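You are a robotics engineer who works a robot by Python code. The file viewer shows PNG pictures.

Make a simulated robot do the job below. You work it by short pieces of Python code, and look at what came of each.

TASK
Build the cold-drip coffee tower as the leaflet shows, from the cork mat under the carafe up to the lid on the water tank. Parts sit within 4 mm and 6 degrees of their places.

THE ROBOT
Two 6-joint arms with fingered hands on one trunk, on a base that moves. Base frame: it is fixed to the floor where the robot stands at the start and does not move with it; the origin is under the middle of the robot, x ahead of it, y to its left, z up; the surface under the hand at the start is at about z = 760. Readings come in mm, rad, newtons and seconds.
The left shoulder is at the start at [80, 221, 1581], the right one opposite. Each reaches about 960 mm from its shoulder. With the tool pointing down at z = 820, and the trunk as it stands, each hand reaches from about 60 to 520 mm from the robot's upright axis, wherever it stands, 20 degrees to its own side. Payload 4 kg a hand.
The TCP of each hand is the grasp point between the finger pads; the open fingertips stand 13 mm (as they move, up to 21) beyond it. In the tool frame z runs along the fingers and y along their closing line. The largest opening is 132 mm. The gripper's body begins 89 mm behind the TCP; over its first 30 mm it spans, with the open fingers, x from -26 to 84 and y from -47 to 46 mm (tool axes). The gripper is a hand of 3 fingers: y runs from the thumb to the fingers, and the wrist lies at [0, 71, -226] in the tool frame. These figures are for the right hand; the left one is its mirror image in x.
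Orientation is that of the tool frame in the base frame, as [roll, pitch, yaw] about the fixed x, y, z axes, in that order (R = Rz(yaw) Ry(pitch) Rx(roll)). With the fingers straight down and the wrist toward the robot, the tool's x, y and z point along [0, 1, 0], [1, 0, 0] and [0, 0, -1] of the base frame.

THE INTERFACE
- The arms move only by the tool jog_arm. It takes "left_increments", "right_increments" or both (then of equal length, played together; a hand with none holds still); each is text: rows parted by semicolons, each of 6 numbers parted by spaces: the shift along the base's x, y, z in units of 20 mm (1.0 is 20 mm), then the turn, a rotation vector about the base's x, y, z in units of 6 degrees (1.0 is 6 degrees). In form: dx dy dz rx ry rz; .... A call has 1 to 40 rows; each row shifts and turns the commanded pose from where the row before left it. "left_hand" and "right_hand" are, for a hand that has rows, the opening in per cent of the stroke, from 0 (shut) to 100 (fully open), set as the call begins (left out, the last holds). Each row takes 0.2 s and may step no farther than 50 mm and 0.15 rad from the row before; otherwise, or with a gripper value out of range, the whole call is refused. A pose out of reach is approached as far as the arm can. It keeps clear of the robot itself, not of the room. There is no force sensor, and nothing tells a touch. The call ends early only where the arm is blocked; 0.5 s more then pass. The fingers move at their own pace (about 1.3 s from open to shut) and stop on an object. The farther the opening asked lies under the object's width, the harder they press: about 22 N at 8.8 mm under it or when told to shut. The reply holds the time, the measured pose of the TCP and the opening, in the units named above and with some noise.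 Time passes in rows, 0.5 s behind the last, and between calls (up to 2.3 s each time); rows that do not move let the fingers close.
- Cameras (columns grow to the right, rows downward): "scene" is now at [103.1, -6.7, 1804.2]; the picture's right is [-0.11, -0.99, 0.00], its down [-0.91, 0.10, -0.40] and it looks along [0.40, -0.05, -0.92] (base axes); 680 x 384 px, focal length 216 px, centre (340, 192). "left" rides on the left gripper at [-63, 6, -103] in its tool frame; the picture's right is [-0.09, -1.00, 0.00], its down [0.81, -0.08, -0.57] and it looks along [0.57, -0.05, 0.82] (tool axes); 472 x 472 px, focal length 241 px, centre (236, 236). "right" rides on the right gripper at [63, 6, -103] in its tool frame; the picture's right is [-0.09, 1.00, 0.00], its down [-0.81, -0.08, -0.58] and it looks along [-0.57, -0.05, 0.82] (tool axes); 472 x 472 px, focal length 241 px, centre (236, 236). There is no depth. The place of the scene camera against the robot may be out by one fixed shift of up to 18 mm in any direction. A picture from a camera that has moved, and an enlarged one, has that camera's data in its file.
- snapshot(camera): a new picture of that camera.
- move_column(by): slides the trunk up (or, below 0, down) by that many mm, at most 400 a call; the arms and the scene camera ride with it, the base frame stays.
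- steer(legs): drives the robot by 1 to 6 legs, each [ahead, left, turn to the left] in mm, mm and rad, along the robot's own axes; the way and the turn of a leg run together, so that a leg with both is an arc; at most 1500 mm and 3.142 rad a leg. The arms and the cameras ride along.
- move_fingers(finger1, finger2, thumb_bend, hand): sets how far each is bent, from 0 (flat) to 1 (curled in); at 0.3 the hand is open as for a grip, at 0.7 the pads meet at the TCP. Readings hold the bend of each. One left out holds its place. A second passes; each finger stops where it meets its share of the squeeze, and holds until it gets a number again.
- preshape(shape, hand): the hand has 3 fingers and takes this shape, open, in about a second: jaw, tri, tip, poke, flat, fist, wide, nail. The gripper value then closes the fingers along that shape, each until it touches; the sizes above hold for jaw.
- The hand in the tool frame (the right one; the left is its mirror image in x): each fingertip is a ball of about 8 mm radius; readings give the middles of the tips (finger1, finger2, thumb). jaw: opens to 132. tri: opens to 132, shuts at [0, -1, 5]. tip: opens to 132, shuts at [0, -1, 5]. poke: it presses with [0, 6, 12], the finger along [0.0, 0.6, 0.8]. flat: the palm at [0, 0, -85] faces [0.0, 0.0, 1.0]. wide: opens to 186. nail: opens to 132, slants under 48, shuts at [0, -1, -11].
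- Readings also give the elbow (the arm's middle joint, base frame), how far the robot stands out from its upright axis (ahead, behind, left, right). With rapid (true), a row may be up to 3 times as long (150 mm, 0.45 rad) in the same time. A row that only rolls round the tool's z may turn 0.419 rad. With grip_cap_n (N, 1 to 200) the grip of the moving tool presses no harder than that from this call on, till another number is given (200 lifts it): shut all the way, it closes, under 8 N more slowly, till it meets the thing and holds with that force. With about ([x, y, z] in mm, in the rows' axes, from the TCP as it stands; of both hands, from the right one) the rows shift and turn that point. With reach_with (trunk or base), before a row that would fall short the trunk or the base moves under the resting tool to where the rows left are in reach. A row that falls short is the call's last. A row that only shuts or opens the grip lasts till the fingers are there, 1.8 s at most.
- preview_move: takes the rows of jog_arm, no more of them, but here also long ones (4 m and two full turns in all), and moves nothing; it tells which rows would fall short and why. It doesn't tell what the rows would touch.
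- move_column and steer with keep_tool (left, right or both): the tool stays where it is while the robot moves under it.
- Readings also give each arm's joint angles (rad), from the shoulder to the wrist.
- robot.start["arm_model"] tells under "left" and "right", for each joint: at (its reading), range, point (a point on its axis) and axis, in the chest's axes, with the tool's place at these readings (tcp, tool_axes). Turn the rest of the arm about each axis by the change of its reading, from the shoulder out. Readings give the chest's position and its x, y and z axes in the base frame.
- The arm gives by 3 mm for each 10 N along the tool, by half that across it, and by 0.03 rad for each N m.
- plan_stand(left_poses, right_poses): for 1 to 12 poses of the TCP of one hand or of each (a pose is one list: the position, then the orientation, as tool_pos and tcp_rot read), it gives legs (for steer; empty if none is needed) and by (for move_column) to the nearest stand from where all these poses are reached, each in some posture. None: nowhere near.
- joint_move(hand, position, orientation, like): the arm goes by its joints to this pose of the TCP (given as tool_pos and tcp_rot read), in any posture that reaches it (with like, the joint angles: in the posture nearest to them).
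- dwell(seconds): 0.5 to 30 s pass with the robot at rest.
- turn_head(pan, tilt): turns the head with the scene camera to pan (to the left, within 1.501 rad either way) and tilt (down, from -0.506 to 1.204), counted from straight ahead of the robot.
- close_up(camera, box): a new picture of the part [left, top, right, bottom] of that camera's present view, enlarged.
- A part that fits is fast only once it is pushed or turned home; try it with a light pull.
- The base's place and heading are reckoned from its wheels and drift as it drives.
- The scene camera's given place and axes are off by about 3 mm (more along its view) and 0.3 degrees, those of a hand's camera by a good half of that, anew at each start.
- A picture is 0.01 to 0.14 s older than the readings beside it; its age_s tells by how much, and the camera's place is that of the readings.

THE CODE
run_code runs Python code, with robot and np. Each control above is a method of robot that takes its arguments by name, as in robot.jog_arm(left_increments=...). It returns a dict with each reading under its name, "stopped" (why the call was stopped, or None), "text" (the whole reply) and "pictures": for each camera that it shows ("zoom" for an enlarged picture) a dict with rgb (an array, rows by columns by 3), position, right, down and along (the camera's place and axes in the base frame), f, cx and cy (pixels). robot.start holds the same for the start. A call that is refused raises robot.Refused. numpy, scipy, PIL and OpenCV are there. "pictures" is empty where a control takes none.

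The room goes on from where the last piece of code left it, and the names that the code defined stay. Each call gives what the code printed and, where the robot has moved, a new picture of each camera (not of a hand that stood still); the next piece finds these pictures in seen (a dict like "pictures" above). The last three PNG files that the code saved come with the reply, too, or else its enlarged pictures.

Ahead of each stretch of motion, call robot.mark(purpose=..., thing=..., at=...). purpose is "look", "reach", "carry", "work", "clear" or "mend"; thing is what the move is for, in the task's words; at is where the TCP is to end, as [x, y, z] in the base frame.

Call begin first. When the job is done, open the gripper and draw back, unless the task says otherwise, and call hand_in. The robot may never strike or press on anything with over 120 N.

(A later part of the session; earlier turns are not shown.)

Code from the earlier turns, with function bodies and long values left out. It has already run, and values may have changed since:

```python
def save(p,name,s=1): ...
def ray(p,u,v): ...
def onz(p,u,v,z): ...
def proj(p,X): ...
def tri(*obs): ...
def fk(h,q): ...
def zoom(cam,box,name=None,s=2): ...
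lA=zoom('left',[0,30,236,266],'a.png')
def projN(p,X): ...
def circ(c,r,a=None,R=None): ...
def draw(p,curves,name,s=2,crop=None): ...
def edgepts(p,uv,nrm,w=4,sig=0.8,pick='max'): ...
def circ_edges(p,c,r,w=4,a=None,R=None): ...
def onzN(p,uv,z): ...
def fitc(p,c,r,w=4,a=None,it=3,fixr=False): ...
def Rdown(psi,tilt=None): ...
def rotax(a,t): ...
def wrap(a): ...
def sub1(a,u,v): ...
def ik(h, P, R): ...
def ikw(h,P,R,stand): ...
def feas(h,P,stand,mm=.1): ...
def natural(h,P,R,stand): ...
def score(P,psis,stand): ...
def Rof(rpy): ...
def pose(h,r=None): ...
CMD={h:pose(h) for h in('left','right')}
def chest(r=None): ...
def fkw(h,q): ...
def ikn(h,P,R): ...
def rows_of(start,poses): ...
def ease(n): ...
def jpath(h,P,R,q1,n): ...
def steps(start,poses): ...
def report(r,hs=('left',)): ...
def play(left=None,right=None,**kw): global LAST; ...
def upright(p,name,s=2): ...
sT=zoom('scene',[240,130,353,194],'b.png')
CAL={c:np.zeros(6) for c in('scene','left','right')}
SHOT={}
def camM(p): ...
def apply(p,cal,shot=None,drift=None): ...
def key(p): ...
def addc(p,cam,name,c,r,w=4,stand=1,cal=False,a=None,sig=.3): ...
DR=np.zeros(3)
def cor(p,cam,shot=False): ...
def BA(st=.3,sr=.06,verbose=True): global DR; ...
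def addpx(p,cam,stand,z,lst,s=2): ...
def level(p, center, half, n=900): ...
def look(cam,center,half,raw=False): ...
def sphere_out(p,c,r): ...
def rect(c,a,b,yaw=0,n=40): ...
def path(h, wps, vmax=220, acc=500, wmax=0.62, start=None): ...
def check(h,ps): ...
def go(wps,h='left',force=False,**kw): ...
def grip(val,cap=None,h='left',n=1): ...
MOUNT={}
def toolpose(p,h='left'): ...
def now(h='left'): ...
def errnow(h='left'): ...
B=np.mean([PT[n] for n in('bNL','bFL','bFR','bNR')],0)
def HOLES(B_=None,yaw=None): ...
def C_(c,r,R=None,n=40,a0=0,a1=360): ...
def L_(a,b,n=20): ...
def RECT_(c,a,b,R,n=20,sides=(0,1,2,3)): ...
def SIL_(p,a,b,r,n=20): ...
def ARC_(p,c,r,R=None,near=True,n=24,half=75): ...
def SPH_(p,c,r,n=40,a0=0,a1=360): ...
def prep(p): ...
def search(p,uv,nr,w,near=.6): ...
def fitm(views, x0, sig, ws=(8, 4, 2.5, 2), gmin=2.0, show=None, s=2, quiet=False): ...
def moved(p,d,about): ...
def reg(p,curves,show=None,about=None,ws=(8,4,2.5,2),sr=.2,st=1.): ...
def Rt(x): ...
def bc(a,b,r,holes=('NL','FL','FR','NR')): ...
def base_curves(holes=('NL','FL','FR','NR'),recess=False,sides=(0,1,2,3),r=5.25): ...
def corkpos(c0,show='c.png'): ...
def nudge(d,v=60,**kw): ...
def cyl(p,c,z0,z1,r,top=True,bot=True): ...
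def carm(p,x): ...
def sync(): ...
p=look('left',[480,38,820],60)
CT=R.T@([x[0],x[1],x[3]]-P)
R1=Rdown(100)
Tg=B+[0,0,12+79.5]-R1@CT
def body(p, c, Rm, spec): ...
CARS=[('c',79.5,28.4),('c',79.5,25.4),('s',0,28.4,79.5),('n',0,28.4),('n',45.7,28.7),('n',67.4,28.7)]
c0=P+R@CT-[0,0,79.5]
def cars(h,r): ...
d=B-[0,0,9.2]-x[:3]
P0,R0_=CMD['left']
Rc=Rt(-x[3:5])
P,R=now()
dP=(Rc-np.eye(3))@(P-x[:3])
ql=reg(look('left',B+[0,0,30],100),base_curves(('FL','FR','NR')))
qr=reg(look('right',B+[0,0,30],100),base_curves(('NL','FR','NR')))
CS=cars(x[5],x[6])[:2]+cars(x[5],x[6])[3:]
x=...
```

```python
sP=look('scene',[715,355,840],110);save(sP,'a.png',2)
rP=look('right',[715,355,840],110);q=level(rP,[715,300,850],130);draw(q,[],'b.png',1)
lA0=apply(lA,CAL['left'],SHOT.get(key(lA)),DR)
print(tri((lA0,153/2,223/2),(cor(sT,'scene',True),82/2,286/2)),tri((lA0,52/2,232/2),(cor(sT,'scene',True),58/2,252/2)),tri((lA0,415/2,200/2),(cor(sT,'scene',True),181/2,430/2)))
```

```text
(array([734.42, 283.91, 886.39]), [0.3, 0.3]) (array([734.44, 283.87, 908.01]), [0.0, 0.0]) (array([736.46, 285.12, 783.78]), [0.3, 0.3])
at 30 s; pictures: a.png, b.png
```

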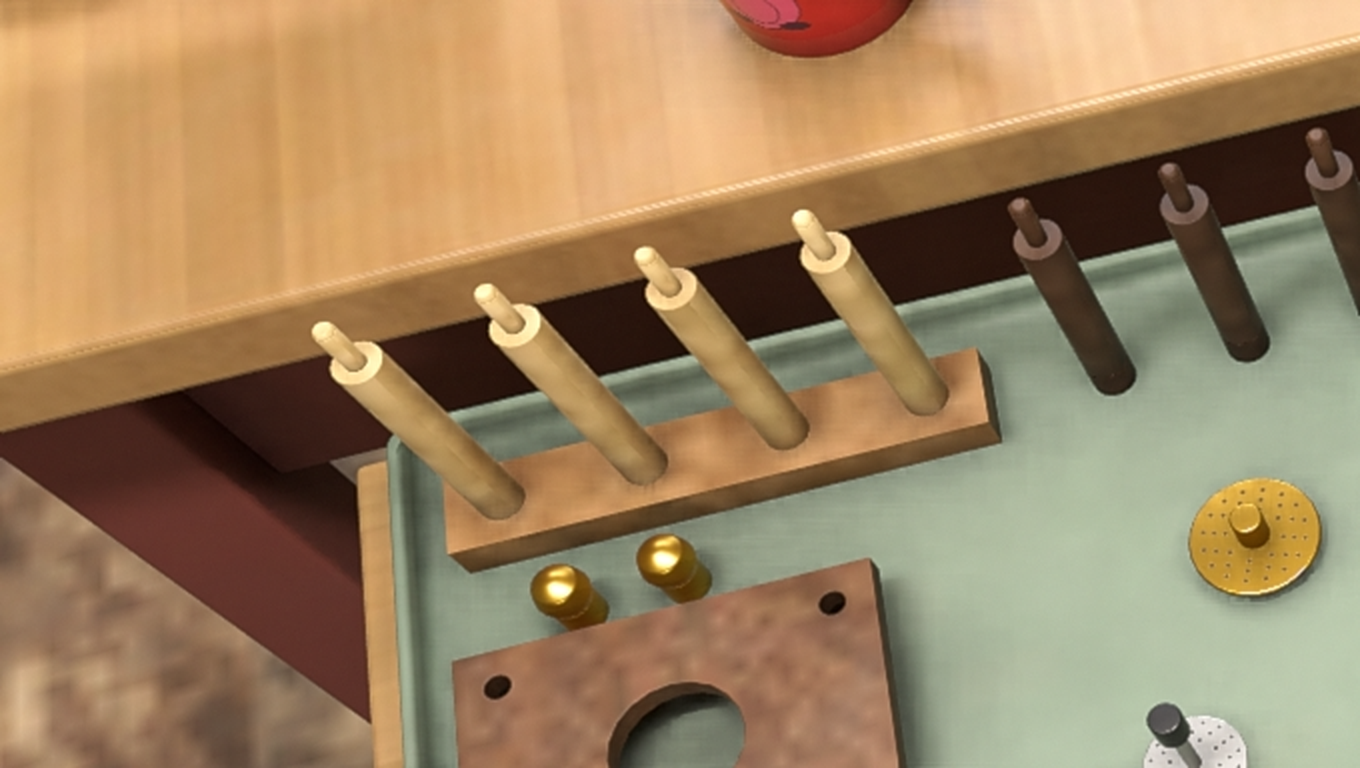

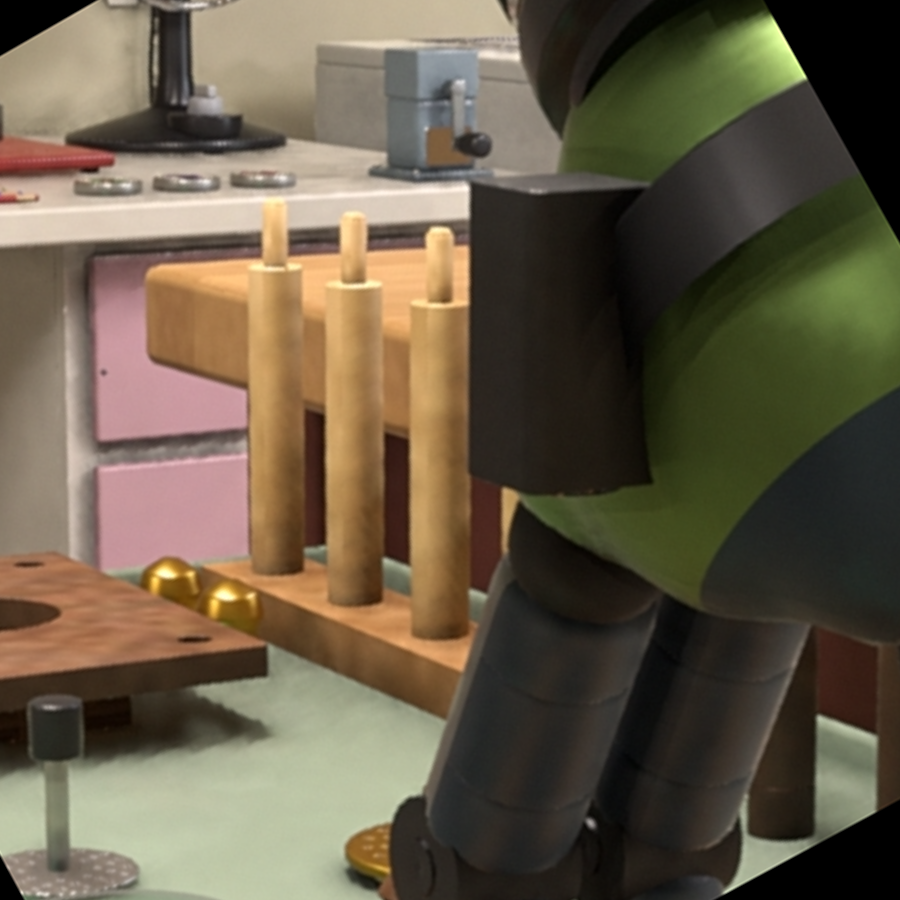

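```python
def postspec(L,r=9,rt=4,Lt=21): return [('c',L,r),('s',5,r,L),('n',0,r),('s',L+3,rt,L+Lt-1)]
sPc=sP;LP=[]
x=fitm(lambda x:[(q,body(q,x[:3],Rt(x[3:5]),postspec(*x[5:8]))) for q in(lA0,cor(sT,'scene',True))],[734.4,283.9,784,0,0,102.4,9,4],[3,3,3,2,2,3,1,1],ws=(6,4,2.5,2),show='a.png',s=1.6)
LPL=x[5]
for u,v in((826,250),(672,288),(515,326),(356,364)):
    c=onz(sPc,u/2,v/2,x[2]+LPL)
    y=fitm(lambda y:[(sPc,body(sPc,np.r_[y,x[2]],np.eye(3),postspec(*x[5:8])))],c[:2],[3,3],ws=(4,2.5,2));LP.append(np.r_[y,x[2]])
off=np.r_[x[:2]+Rt(x[3:5])[:2,2]*LPL*.8,x[2]]-LP[0];print(off);LP=[p+off for p in LP];print(LP)
q=level(rP,[715,300,850],130)
sc=cor(robot.snapshot(camera='scene')['pictures']['scene'],'scene')
sE=zoom('scene',[130,135,243,199],'b.png',1.5);sE=cor(sE,'scene')
print(tri((q,148,268),(sc,158,166)))
for z in(860,880,900): print(z,onz(sP,0,370/2,z),onz(sP,1360/2,50/2,z))
```

```text
fit [734.99 284.69 784.27   0.1   -0.03 101.42   8.91   4.  ] sd [0.23 0.09 0.46 0.06 0.16 0.52 0.03 0.03] inl ['135/144', '135/144']
  fit [734.74 284.77] sd [0.11 0.08] inl ['132/144']
  fit [725.39 338.88] sd [0.1  0.08] inl ['131/144']
  fit [715.8  392.88] sd [0.11 0.09] inl ['131/144']
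  fit [706.43 447.04] sd [0.09 0.09] inl ['131/144']
[ 0.21 -0.23  0.  ]
[array([734.95, 284.54, 784.27]), array([725.6 , 338.65, 784.27]), array([716.01, 392.65, 784.27]), array([706.64, 446.81, 784.27])]
(array([725.18, 669.65, 865.1 ]), [4.6, 4.6])
860 [735.85 592.48 860.  ] [824.25  95.96 860.  ]
880 [721.76 576.48 880.  ] [807.99  92.14 880.  ]
900 [707.66 560.49 900.  ] [791.73  88.33 900.  ]
at 30 s; pictures: a.png, b.png
```

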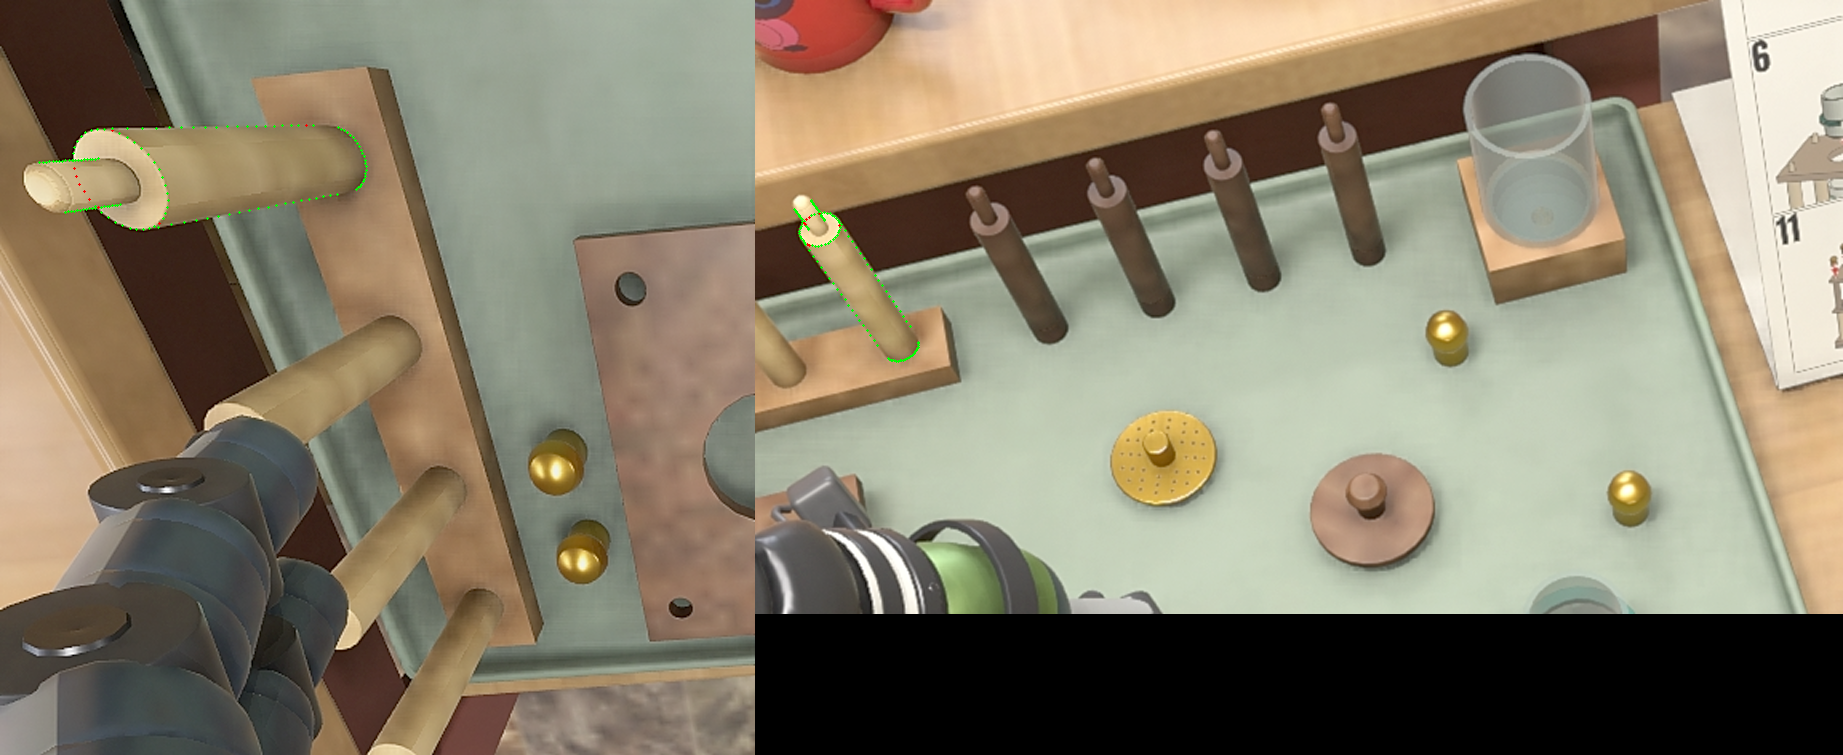

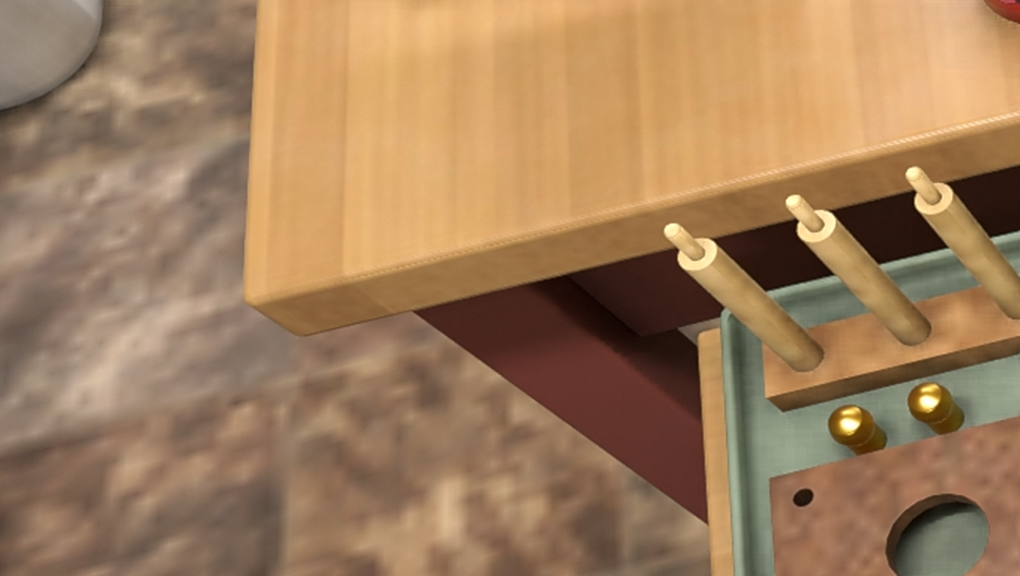

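```python
robot.mark(purpose='clear',thing='carafe',at=(CMD['left'][0]+[0,0,50]).tolist())
r=nudge([0,0,-.8],20);errnow()
r=grip(56)
PSI=150;OFF=np.array([0.2,2.9,0])
def grasp_of(p,z,psi): return np.r_[p[:2],z]-Rdown(psi)@OFF
G=grasp_of(LP[0],876.5,PSI);P0=CMD['left'][0]
r=go([(P0+[0,0,45],None,150)])
ql=reg(look('left',B+[0,0,30],100),base_curves(('FL','FR','NR')));qr=reg(look('right',B+[0,0,30],100),base_curves(('NL','FR','NR')))
x=fitm(lambda x:[(q,body(q,x[:3],Rt(x[3:5]),CS)) for q in(ql,qr)],np.r_[B-[0,0,8],0,0],[3,3,3,3,3],ws=(6,3,2),show='b.png',s=1.7);print('carafe bottom - B',x[:3]-B)
robot.mark(purpose='reach',thing='light post',at=G.tolist())
P0=CMD['left'][0]
r=go([(P0+[10,40,50],None,None,40),([650,150,945],Rdown(135),None,100),([G[0],G[1],945],Rdown(PSI),None,20),(G,None,90)],left_hand=31)
P,R=errnow()
p=look('left',LP[0]+[0,0,70],60)
y=fitm(lambda y:[(p,body(p,y[:3],Rt(y[3:5]),postspec(101.5)))],np.r_[LP[0],0,0],[3,3,1,.3,.3],ws=(14,8,4,2),show='a.png');print('in tool',R.T@(y[:3]+[0,0,88]-P))
```

```text
rows 1 margin 0.68 at 0 reach 668 step [0.8 0. ]
left t 30.7 pos [ 551.2 -280.4  845.1] err [-0.07 -1.37  3.02] rot err deg [ 0.03 -0.26  0.  ] w 49.3 chest z 1451.9 stopped None
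now [ 551.43 -280.21  845.04] err [ 0.17 -1.18  2.96] rot [ 0.09 -0.17 -0.07]
left t 31.9 pos [ 550.8 -277.8  842.2] err [-0.47  1.23  0.12] rot err deg [ 0.13 -0.13  0.  ] w 73.5 chest z 1451.8 stopped None
tips [[-12.3, 44.0, 5.0], [11.7, 43.6, 6.4], [0.1, -45.9, 3.5]] [0.48, 0.48, 0.48]
rows 4 margin 0.6 at 3 reach 664 step [16.87  0.  ]
left t 33.2 pos [ 552.2 -278.2  887. ] err [ 0.93  0.83 -0.08] rot err deg [ 0.13 -0.13  0.  ] w 73.5 chest z 1451.6 stopped None
  fit [-1.24  0.44  0.86  0.06  0.05  0.  ] sd [0.42 0.53 0.2  0.13 0.12 0.05] inl ['190/210']
  shift at target [-1.42  0.66  0.9 ]
  fit [-1.93  0.23 -0.79 -0.11 -0.02 -0.1 ] sd [0.36 0.24 0.44 0.05 0.05 0.05] inl ['181/210']
  shift at target [-1.3  -0.47 -1.36]
  fit [ 548.26 -278.65  780.42   -0.15    0.08] sd [0.11 0.12 0.06 0.1  0.09] inl ['109/128', '110/128']
carafe bottom - B [ 0.2  -0.26 -7.55]
rows 20 margin 0.57 at 3 reach 659 step [42.96  0.09]
left t 37.6 pos [737.1 283.5 876.5] err [-0.46  0.23  0.  ] rot err deg [ 0.07  0.   -0.03] w 41.9 chest z 1452.2 stopped None
now [736.15 283.81 875.96] err [-1.4   0.54 -0.54] rot [-0.1   0.14 -0.08]
  fit [733.36 285.18 782.42   0.    -0.05] sd [0.09 0.11 0.28 0.08 0.05] inl ['125/144']
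in tool [0.2  3.09 5.55]
at 38 s; pictures: scene, left, b.png, a.png
```

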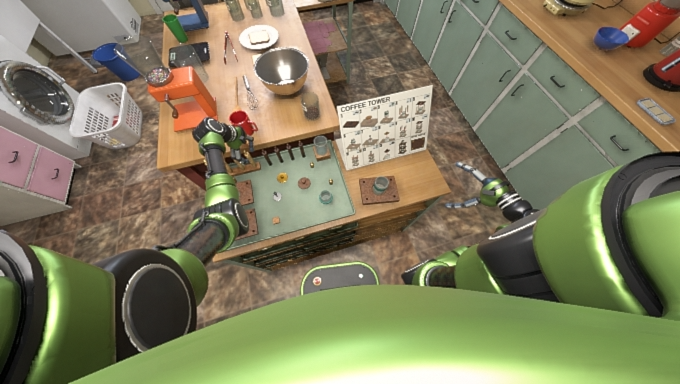

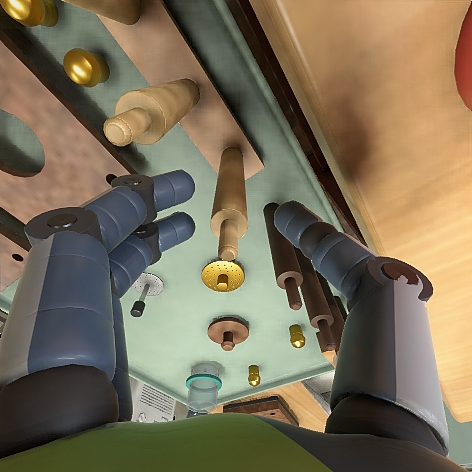

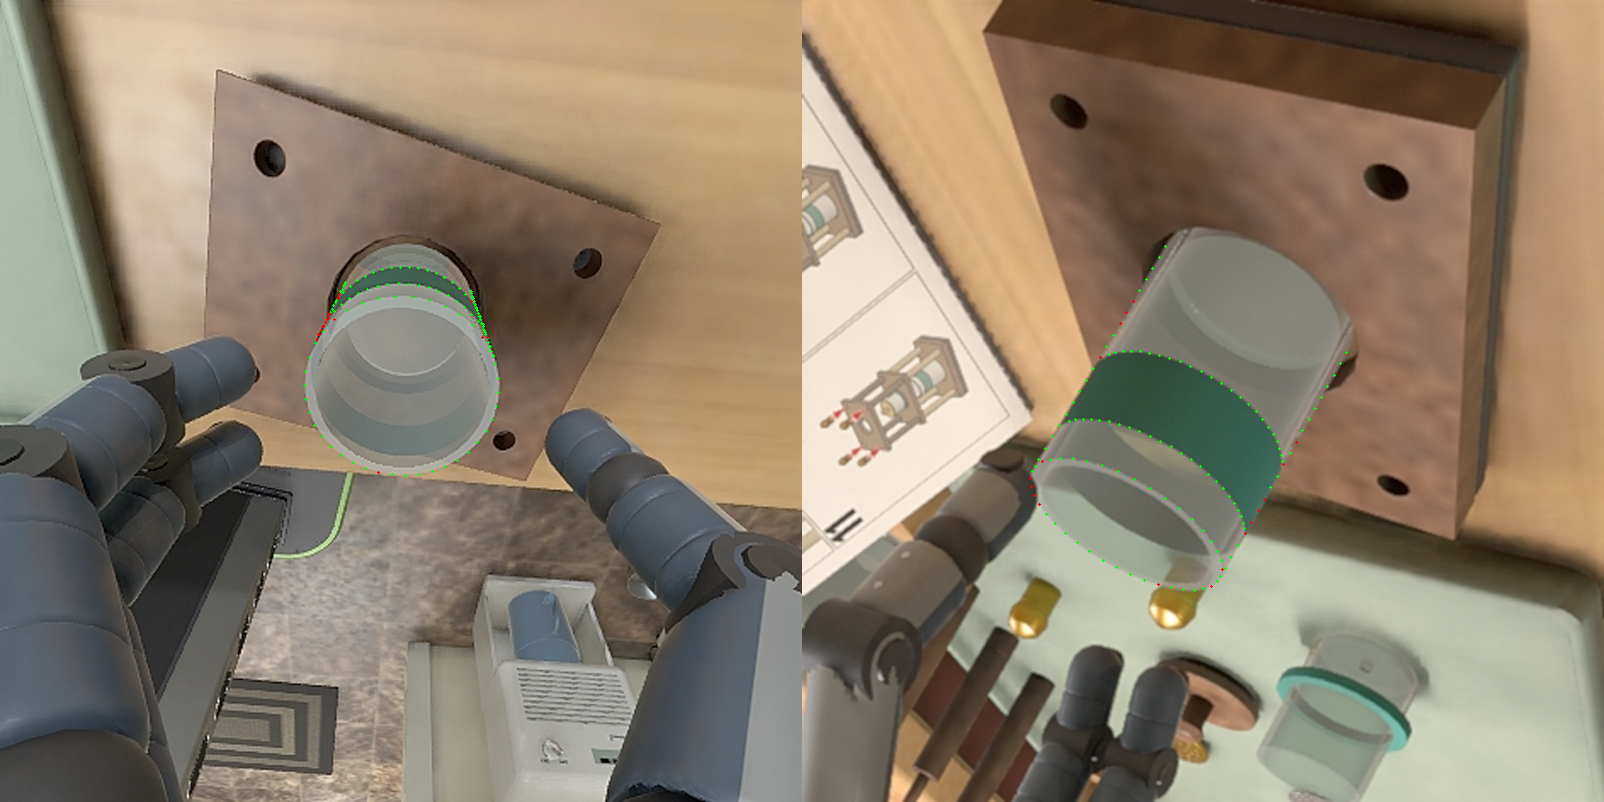

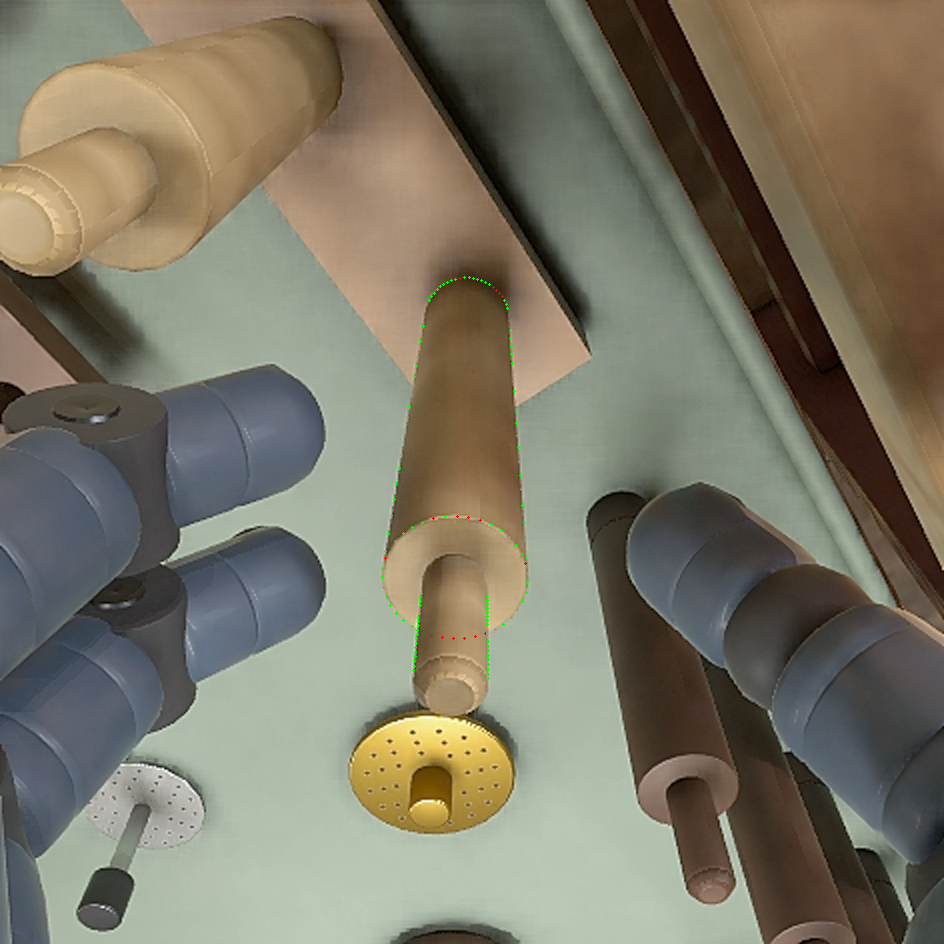

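```python
robot.mark(purpose='reach',thing='light post',at=CMD['left'][0].tolist())
r=grip(0,cap=20);P,R=errnow()
def postfit(views,c0,t0=(0,0),spec=None,sig=(3,3,3,4,4),ws=(12,7,4,2),show='a.png',s=1.7):
    spec=spec or postspec(101.5)
    return fitm(lambda y:[(p,body(p,y[:3],Rt(y[3:5]),spec)) for p in views],np.r_[c0,t0],sig,ws=ws,show=show,s=s)
p=look('left',LP[0]+[0,0,70],60)
y=postfit([p],y[:3],sig=(3,3,.3,3,3));print('in tool',R.T@(y[:3]-P),R.T@(y[:3]+Rt(y[3:5])@[0,0,88]-P))
```

```text
left t 40.7 pos [736.8 283.5 876.3] err [-0.76  0.23 -0.2 ] rot err deg [ 0.07  0.   -0.03] w 9.4 chest z 1452.2 stopped None
tips [[-12.8, 9.8, 5.9], [12.0, 9.3, 5.0], [-0.1, -13.3, 3.6]] [0.69, 0.69, 0.66]
now [735.88 283.77 875.84] err [-1.67  0.51 -0.66] rot [-0.06  0.18 -0.08]
  fit [734.11 284.19 782.62   0.03  -0.06] sd [0.08 0.09 0.21 0.06 0.05] inl ['121/144']
in tool [ 0.3   1.54 93.22] [0.61 1.79 5.23]
at 41 s; pictures: scene, left, a.png
```

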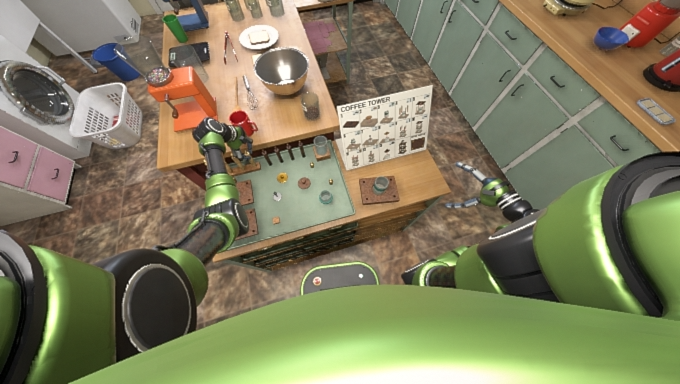

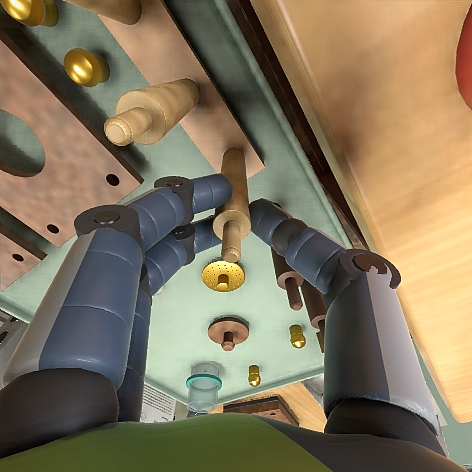

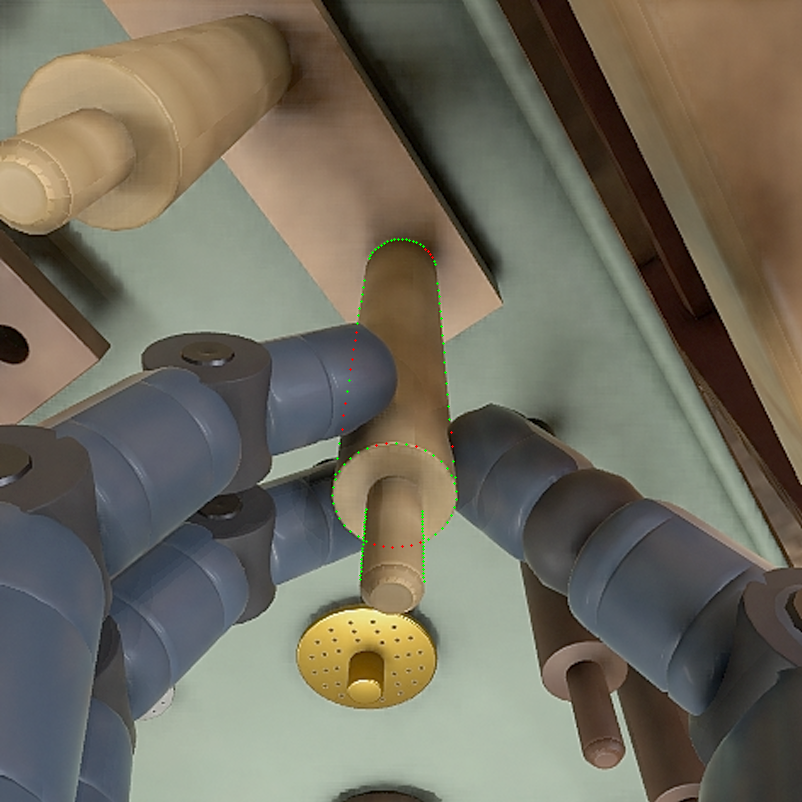

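```python
OFF=np.array([0.3,1.7,0]);PB=R.T@(y[:3]-P)
Hs=HOLES();R1=Rdown(100);Tg=Hs['FR']+[0,0,26]-R1@PB;P0=CMD['left'][0]
robot.mark(purpose='carry',thing='light post',at=(Tg-[0,0,26]).tolist())
r=go([(P0+[0,0,22],None,50),(P0+[0,0,45],None,150,15),([660,200,985],Rdown(138),None,70),([Tg[0]+15,Tg[1]+40,985],R1,None,45),(Tg+[0,0,25],None,None,15),(Tg,None,90)])
P,R=errnow();c0=P+R@PB
ql=reg(look('left',Hs['FR']+[-15,15,40],110),base_curves(('FL','FR','NR')),show='c.png');qr=reg(look('right',B+[20,-30,55],115),base_curves(('NL','FR','NR')))
y=postfit([ql,qr],c0);print('bottom - hole',y[:3]-Hs['FR'],'tool',R.T@(y[:3]-P))
q=level(look('right',Hs['FR']+[0,0,20],35),Hs['FR']+[0,0,20],35);draw(q,[],'b.png',1)
```

```text
rows 22 margin 0.49 at 7 reach 694 step [43.09  0.08]
left t 46.0 pos [ 589.1 -341.   907.6] err [-0.8   1.34  0.41] rot err deg [ 0.09  0.02 -0.17] w 9.5 chest z 1451.6 stopped None
now [ 589.19 -341.41  907.03] err [-0.71  0.92 -0.16] rot [ 0.06 -0.14 -0.21]
  fit [-0.05  0.23  1.1   0.03  0.06 -0.01] sd [0.51 0.59 0.38 0.13 0.13 0.07] inl ['131/210']
  shift at target [-0.29  0.35  1.23]
  fit [-1.56  1.22  0.29 -0.11 -0.1   0.01] sd [0.41 0.31 0.53 0.06 0.07 0.05] inl ['175/210']
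  shift at target [-1.25  0.82 -0.09]
  fit [ 589.6  -342.97  816.91   -2.6    -0.6 ] sd [0.1  0.1  0.07 0.06 0.07] inl ['107/144', '118/144']
bottom - hole [ 0.26 -2.09 28.94] tool [ 0.1  -1.66 90.12]
at 46 s; pictures: scene, left, c.png, a.png, b.png
```

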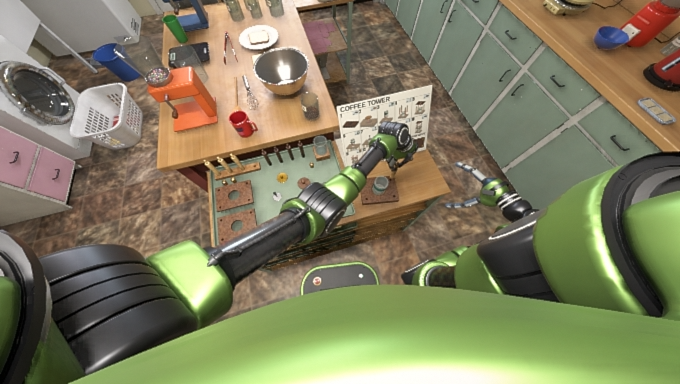

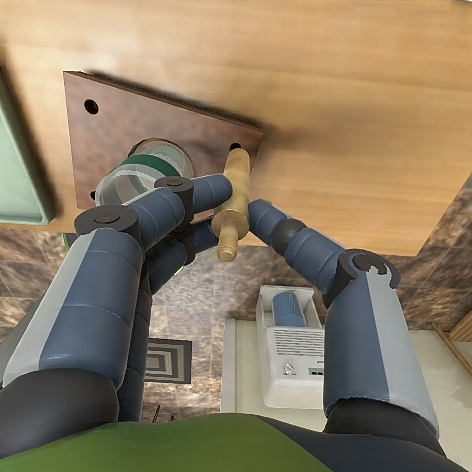

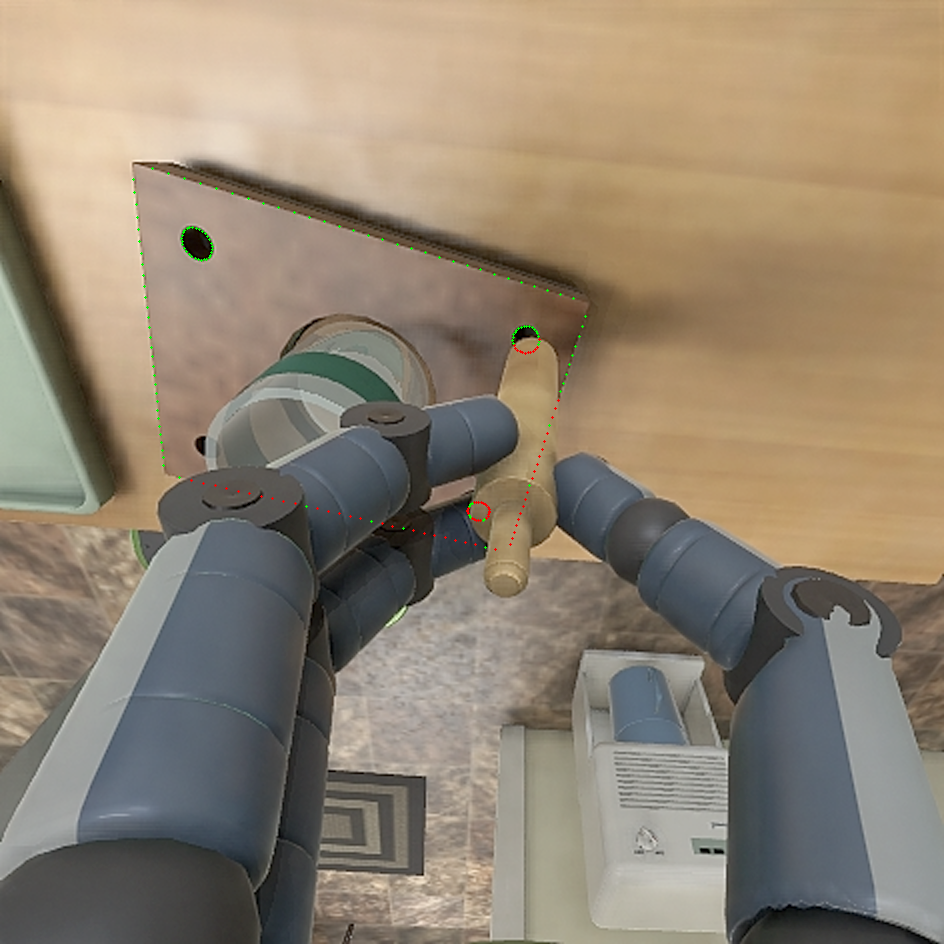

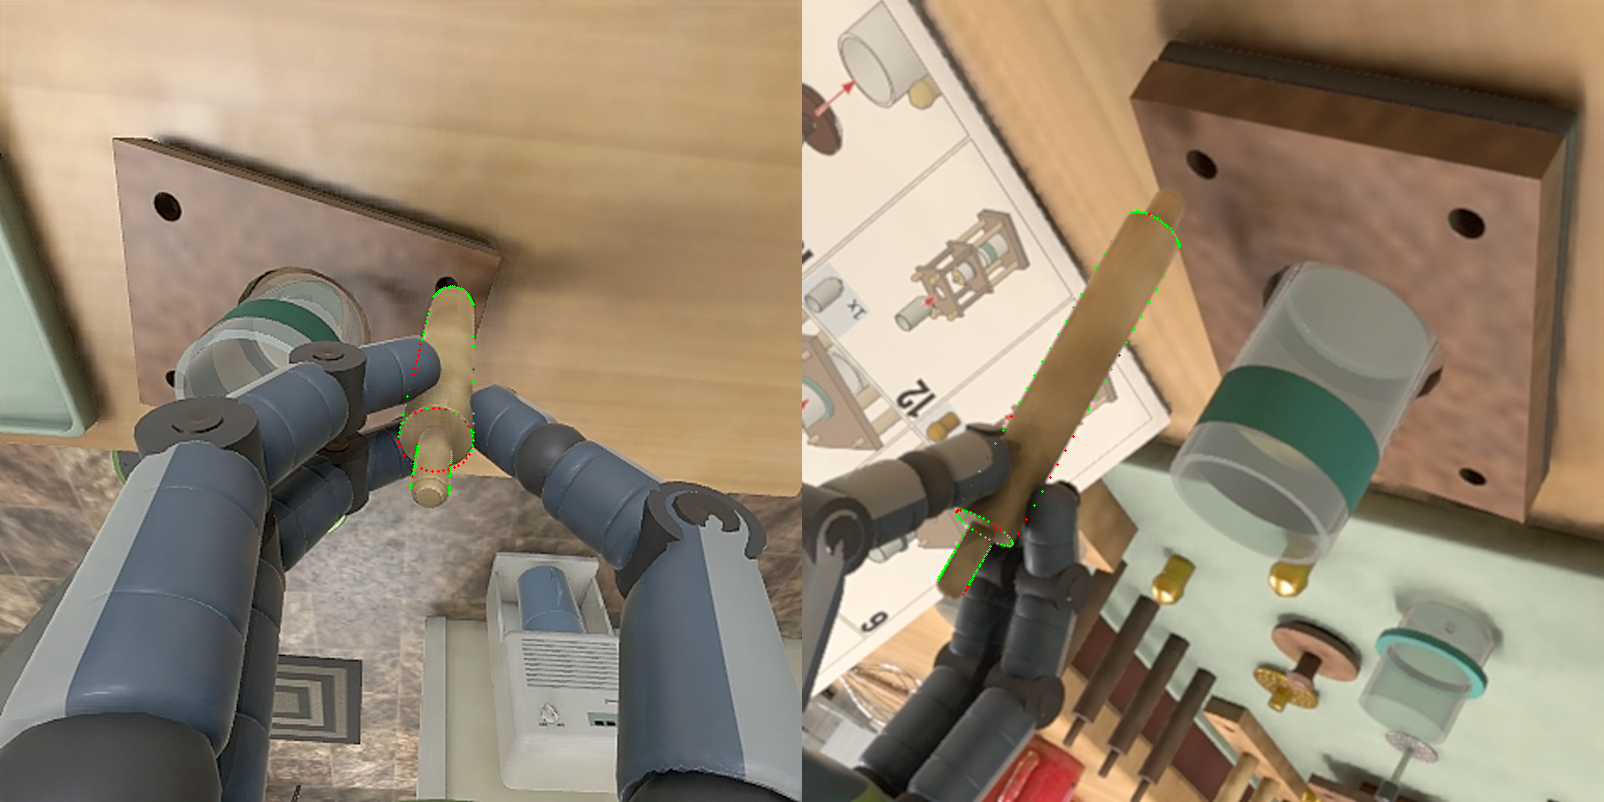

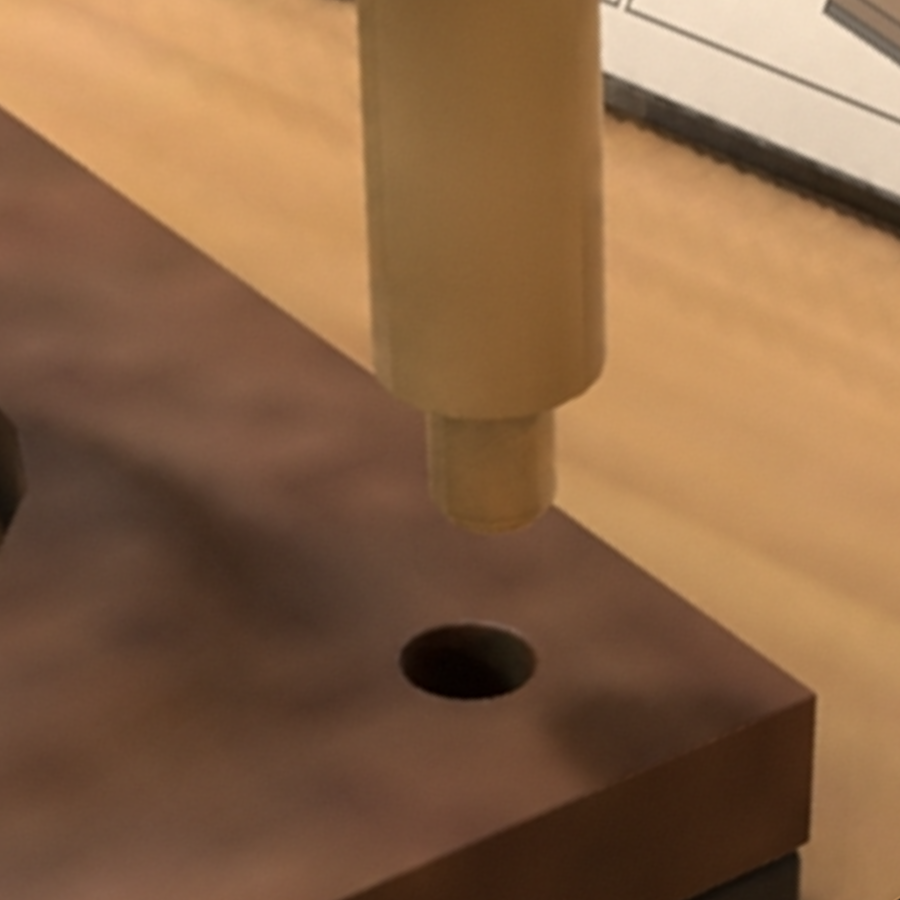

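```python
def aligned(c,Rp,ct,Rtg=np.eye(3)):
    P0,R0_=CMD['left'];P,R=now();Rc=Rtg@Rp.T
    return P0+(Rc-np.eye(3))@(P-c)+(np.array(ct)-c),Rc@R0_
Pn,Rn=aligned(y[:3],Rt(y[3:5]),Hs['FR']+[0,0,16.5])
r=go([(Pn,Rn,40)]);P,R=errnow()
LSPEC=postspec(101.5)
def lpmeas(n,c0,t0=(0,0),ten=True,hl=('FL','FR','NR'),hr=('NL','FR','NR')):
    H_=Hs[n]
    ql=reg(look('left',H_*.7+B*.3+[0,0,40],105),base_curves(hl));qr=reg(look('right',H_*.5+B*.5+[0,0,55],115),base_curves(hr))
    y=postfit([ql,qr],c0,t0,spec=LSPEC+([('s',-11,4.9,-4)] if ten else []),ws=(8,4,2.5,2));print('bottom - hole',y[:3]-H_,'tilt',y[3:5])
    p=look('right',H_+[0,0,12],30);p=moved(p,qr['d'],p['position'])
    q=level(p,H_+[0,0,12],30,700);draw(q,[circ(H_,5.25),circ(y[:3],9)],'b.png',1);return y
y=lpmeas('FR',Hs['FR']+[0,0,16.5])
```

```text
rows 3 margin 0.59 at 2 reach 706 step [5.03 0.02]
left t 47.0 pos [ 591.2 -343.   896.9] err [0.62 1.33 2.18] rot err deg [-0.07  0.08 -0.17] w 9.5 chest z 1451.6 stopped None
now [ 591.59 -343.98  895.76] err [1.01 0.35 1.04] rot [ 0.05 -0.1  -0.1 ]
  fit [-0.27 -0.01 -0.04  0.01  0.12 -0.03] sd [0.47 0.56 0.37 0.13 0.13 0.07] inl ['135/210']
  shift at target [-0.69  0.08  0.19]
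  fit [-1.49  1.26 -0.1  -0.08 -0.09 -0.01] sd [0.43 0.31 0.56 0.06 0.07 0.06] inl ['165/210']
  shift at target [-1.08  0.91 -0.32]
  fit [ 590.25 -341.73  805.     -0.03    0.24] sd [0.09 0.09 0.07 0.05 0.06] inl ['103/184', '137/184']
bottom - hole [ 0.91 -0.86 17.03] tilt [-0.03  0.24]
at 47 s; pictures: scene, left, a.png, b.png
```

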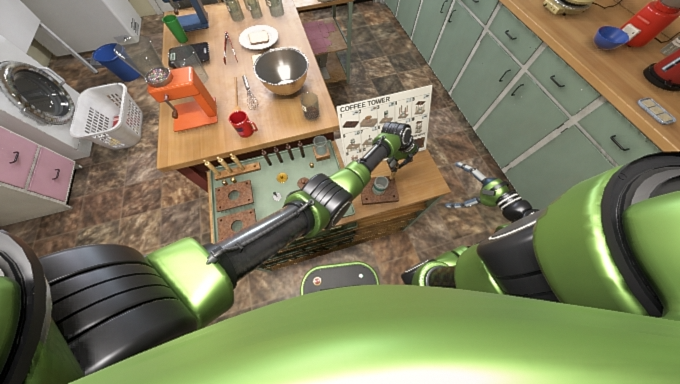

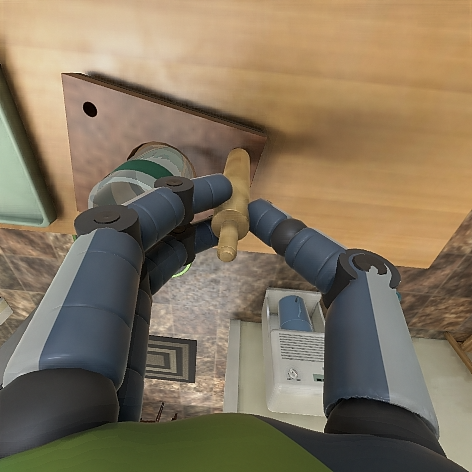

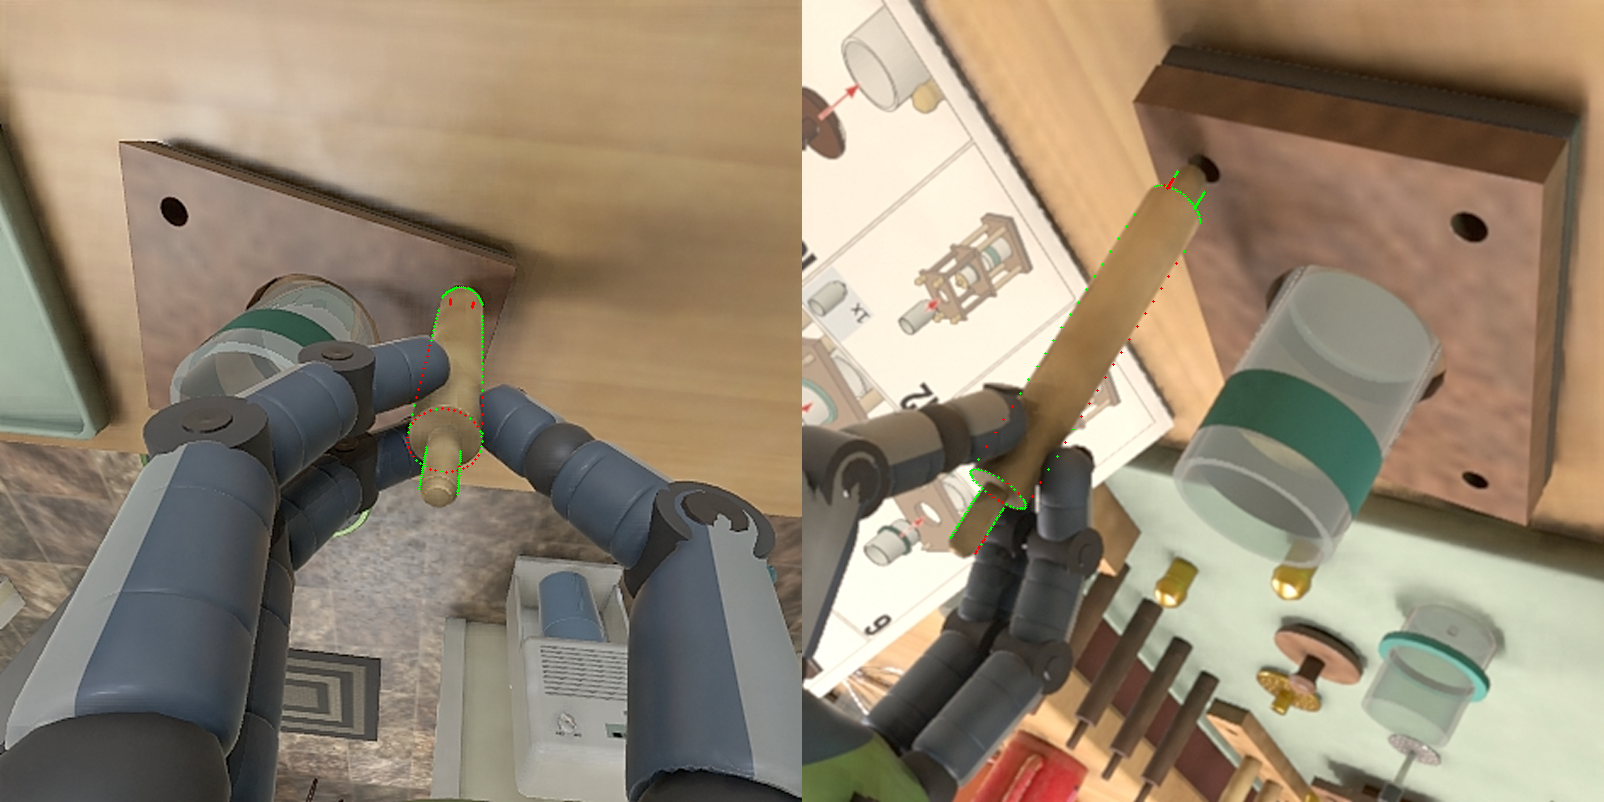

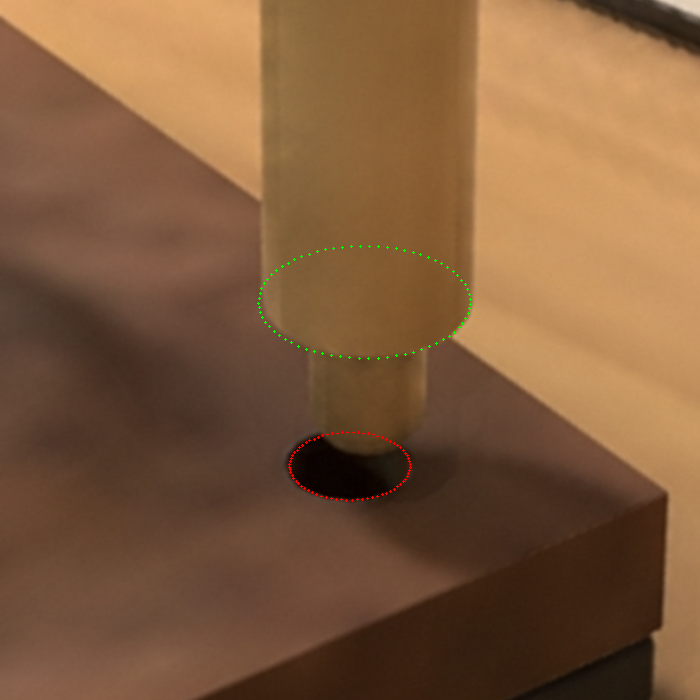

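```python
P0,R0_=CMD['left']
r=go([(P0+[-1.1,1.0,-1.5],None,15),(P0+[-1.1,1.0,-8],None,20)]);P,R=errnow()
y=lpmeas('FR',Hs['FR']+[0,0,9],ten=False)
```

```text
rows 3 margin 0.56 at 2 reach 708 step [3.35 0.  ]
left t 48.0 pos [ 589.5 -342.3  887.3] err [0.02 1.03 0.58] rot err deg [-0.05 -0.03 -0.17] w 9.5 chest z 1451.6 stopped None
now [ 588.21 -343.25  886.3 ] err [-1.27  0.08 -0.42] rot [ 0.06 -0.07 -0.2 ]
  fit [ 0.29 -0.32  1.42 -0.05 -0.03 -0.07] sd [0.46 0.55 0.37 0.13 0.13 0.07] inl ['137/210']
  shift at target [ 0.47 -0.35  1.32]
  fit [-1.53  1.26  0.18 -0.12 -0.14  0.03] sd [0.43 0.31 0.54 0.06 0.07 0.06] inl ['162/210']
  shift at target [-1.12  0.87 -0.11]
  fit [ 588.78 -341.12  796.83    0.1    -0.22] sd [0.1  0.1  0.07 0.06 0.07] inl ['109/144', '118/144']
bottom - hole [-0.56 -0.24  8.87] tilt [ 0.1  -0.22]
at 48 s; pictures: scene, left, a.png, b.png
```

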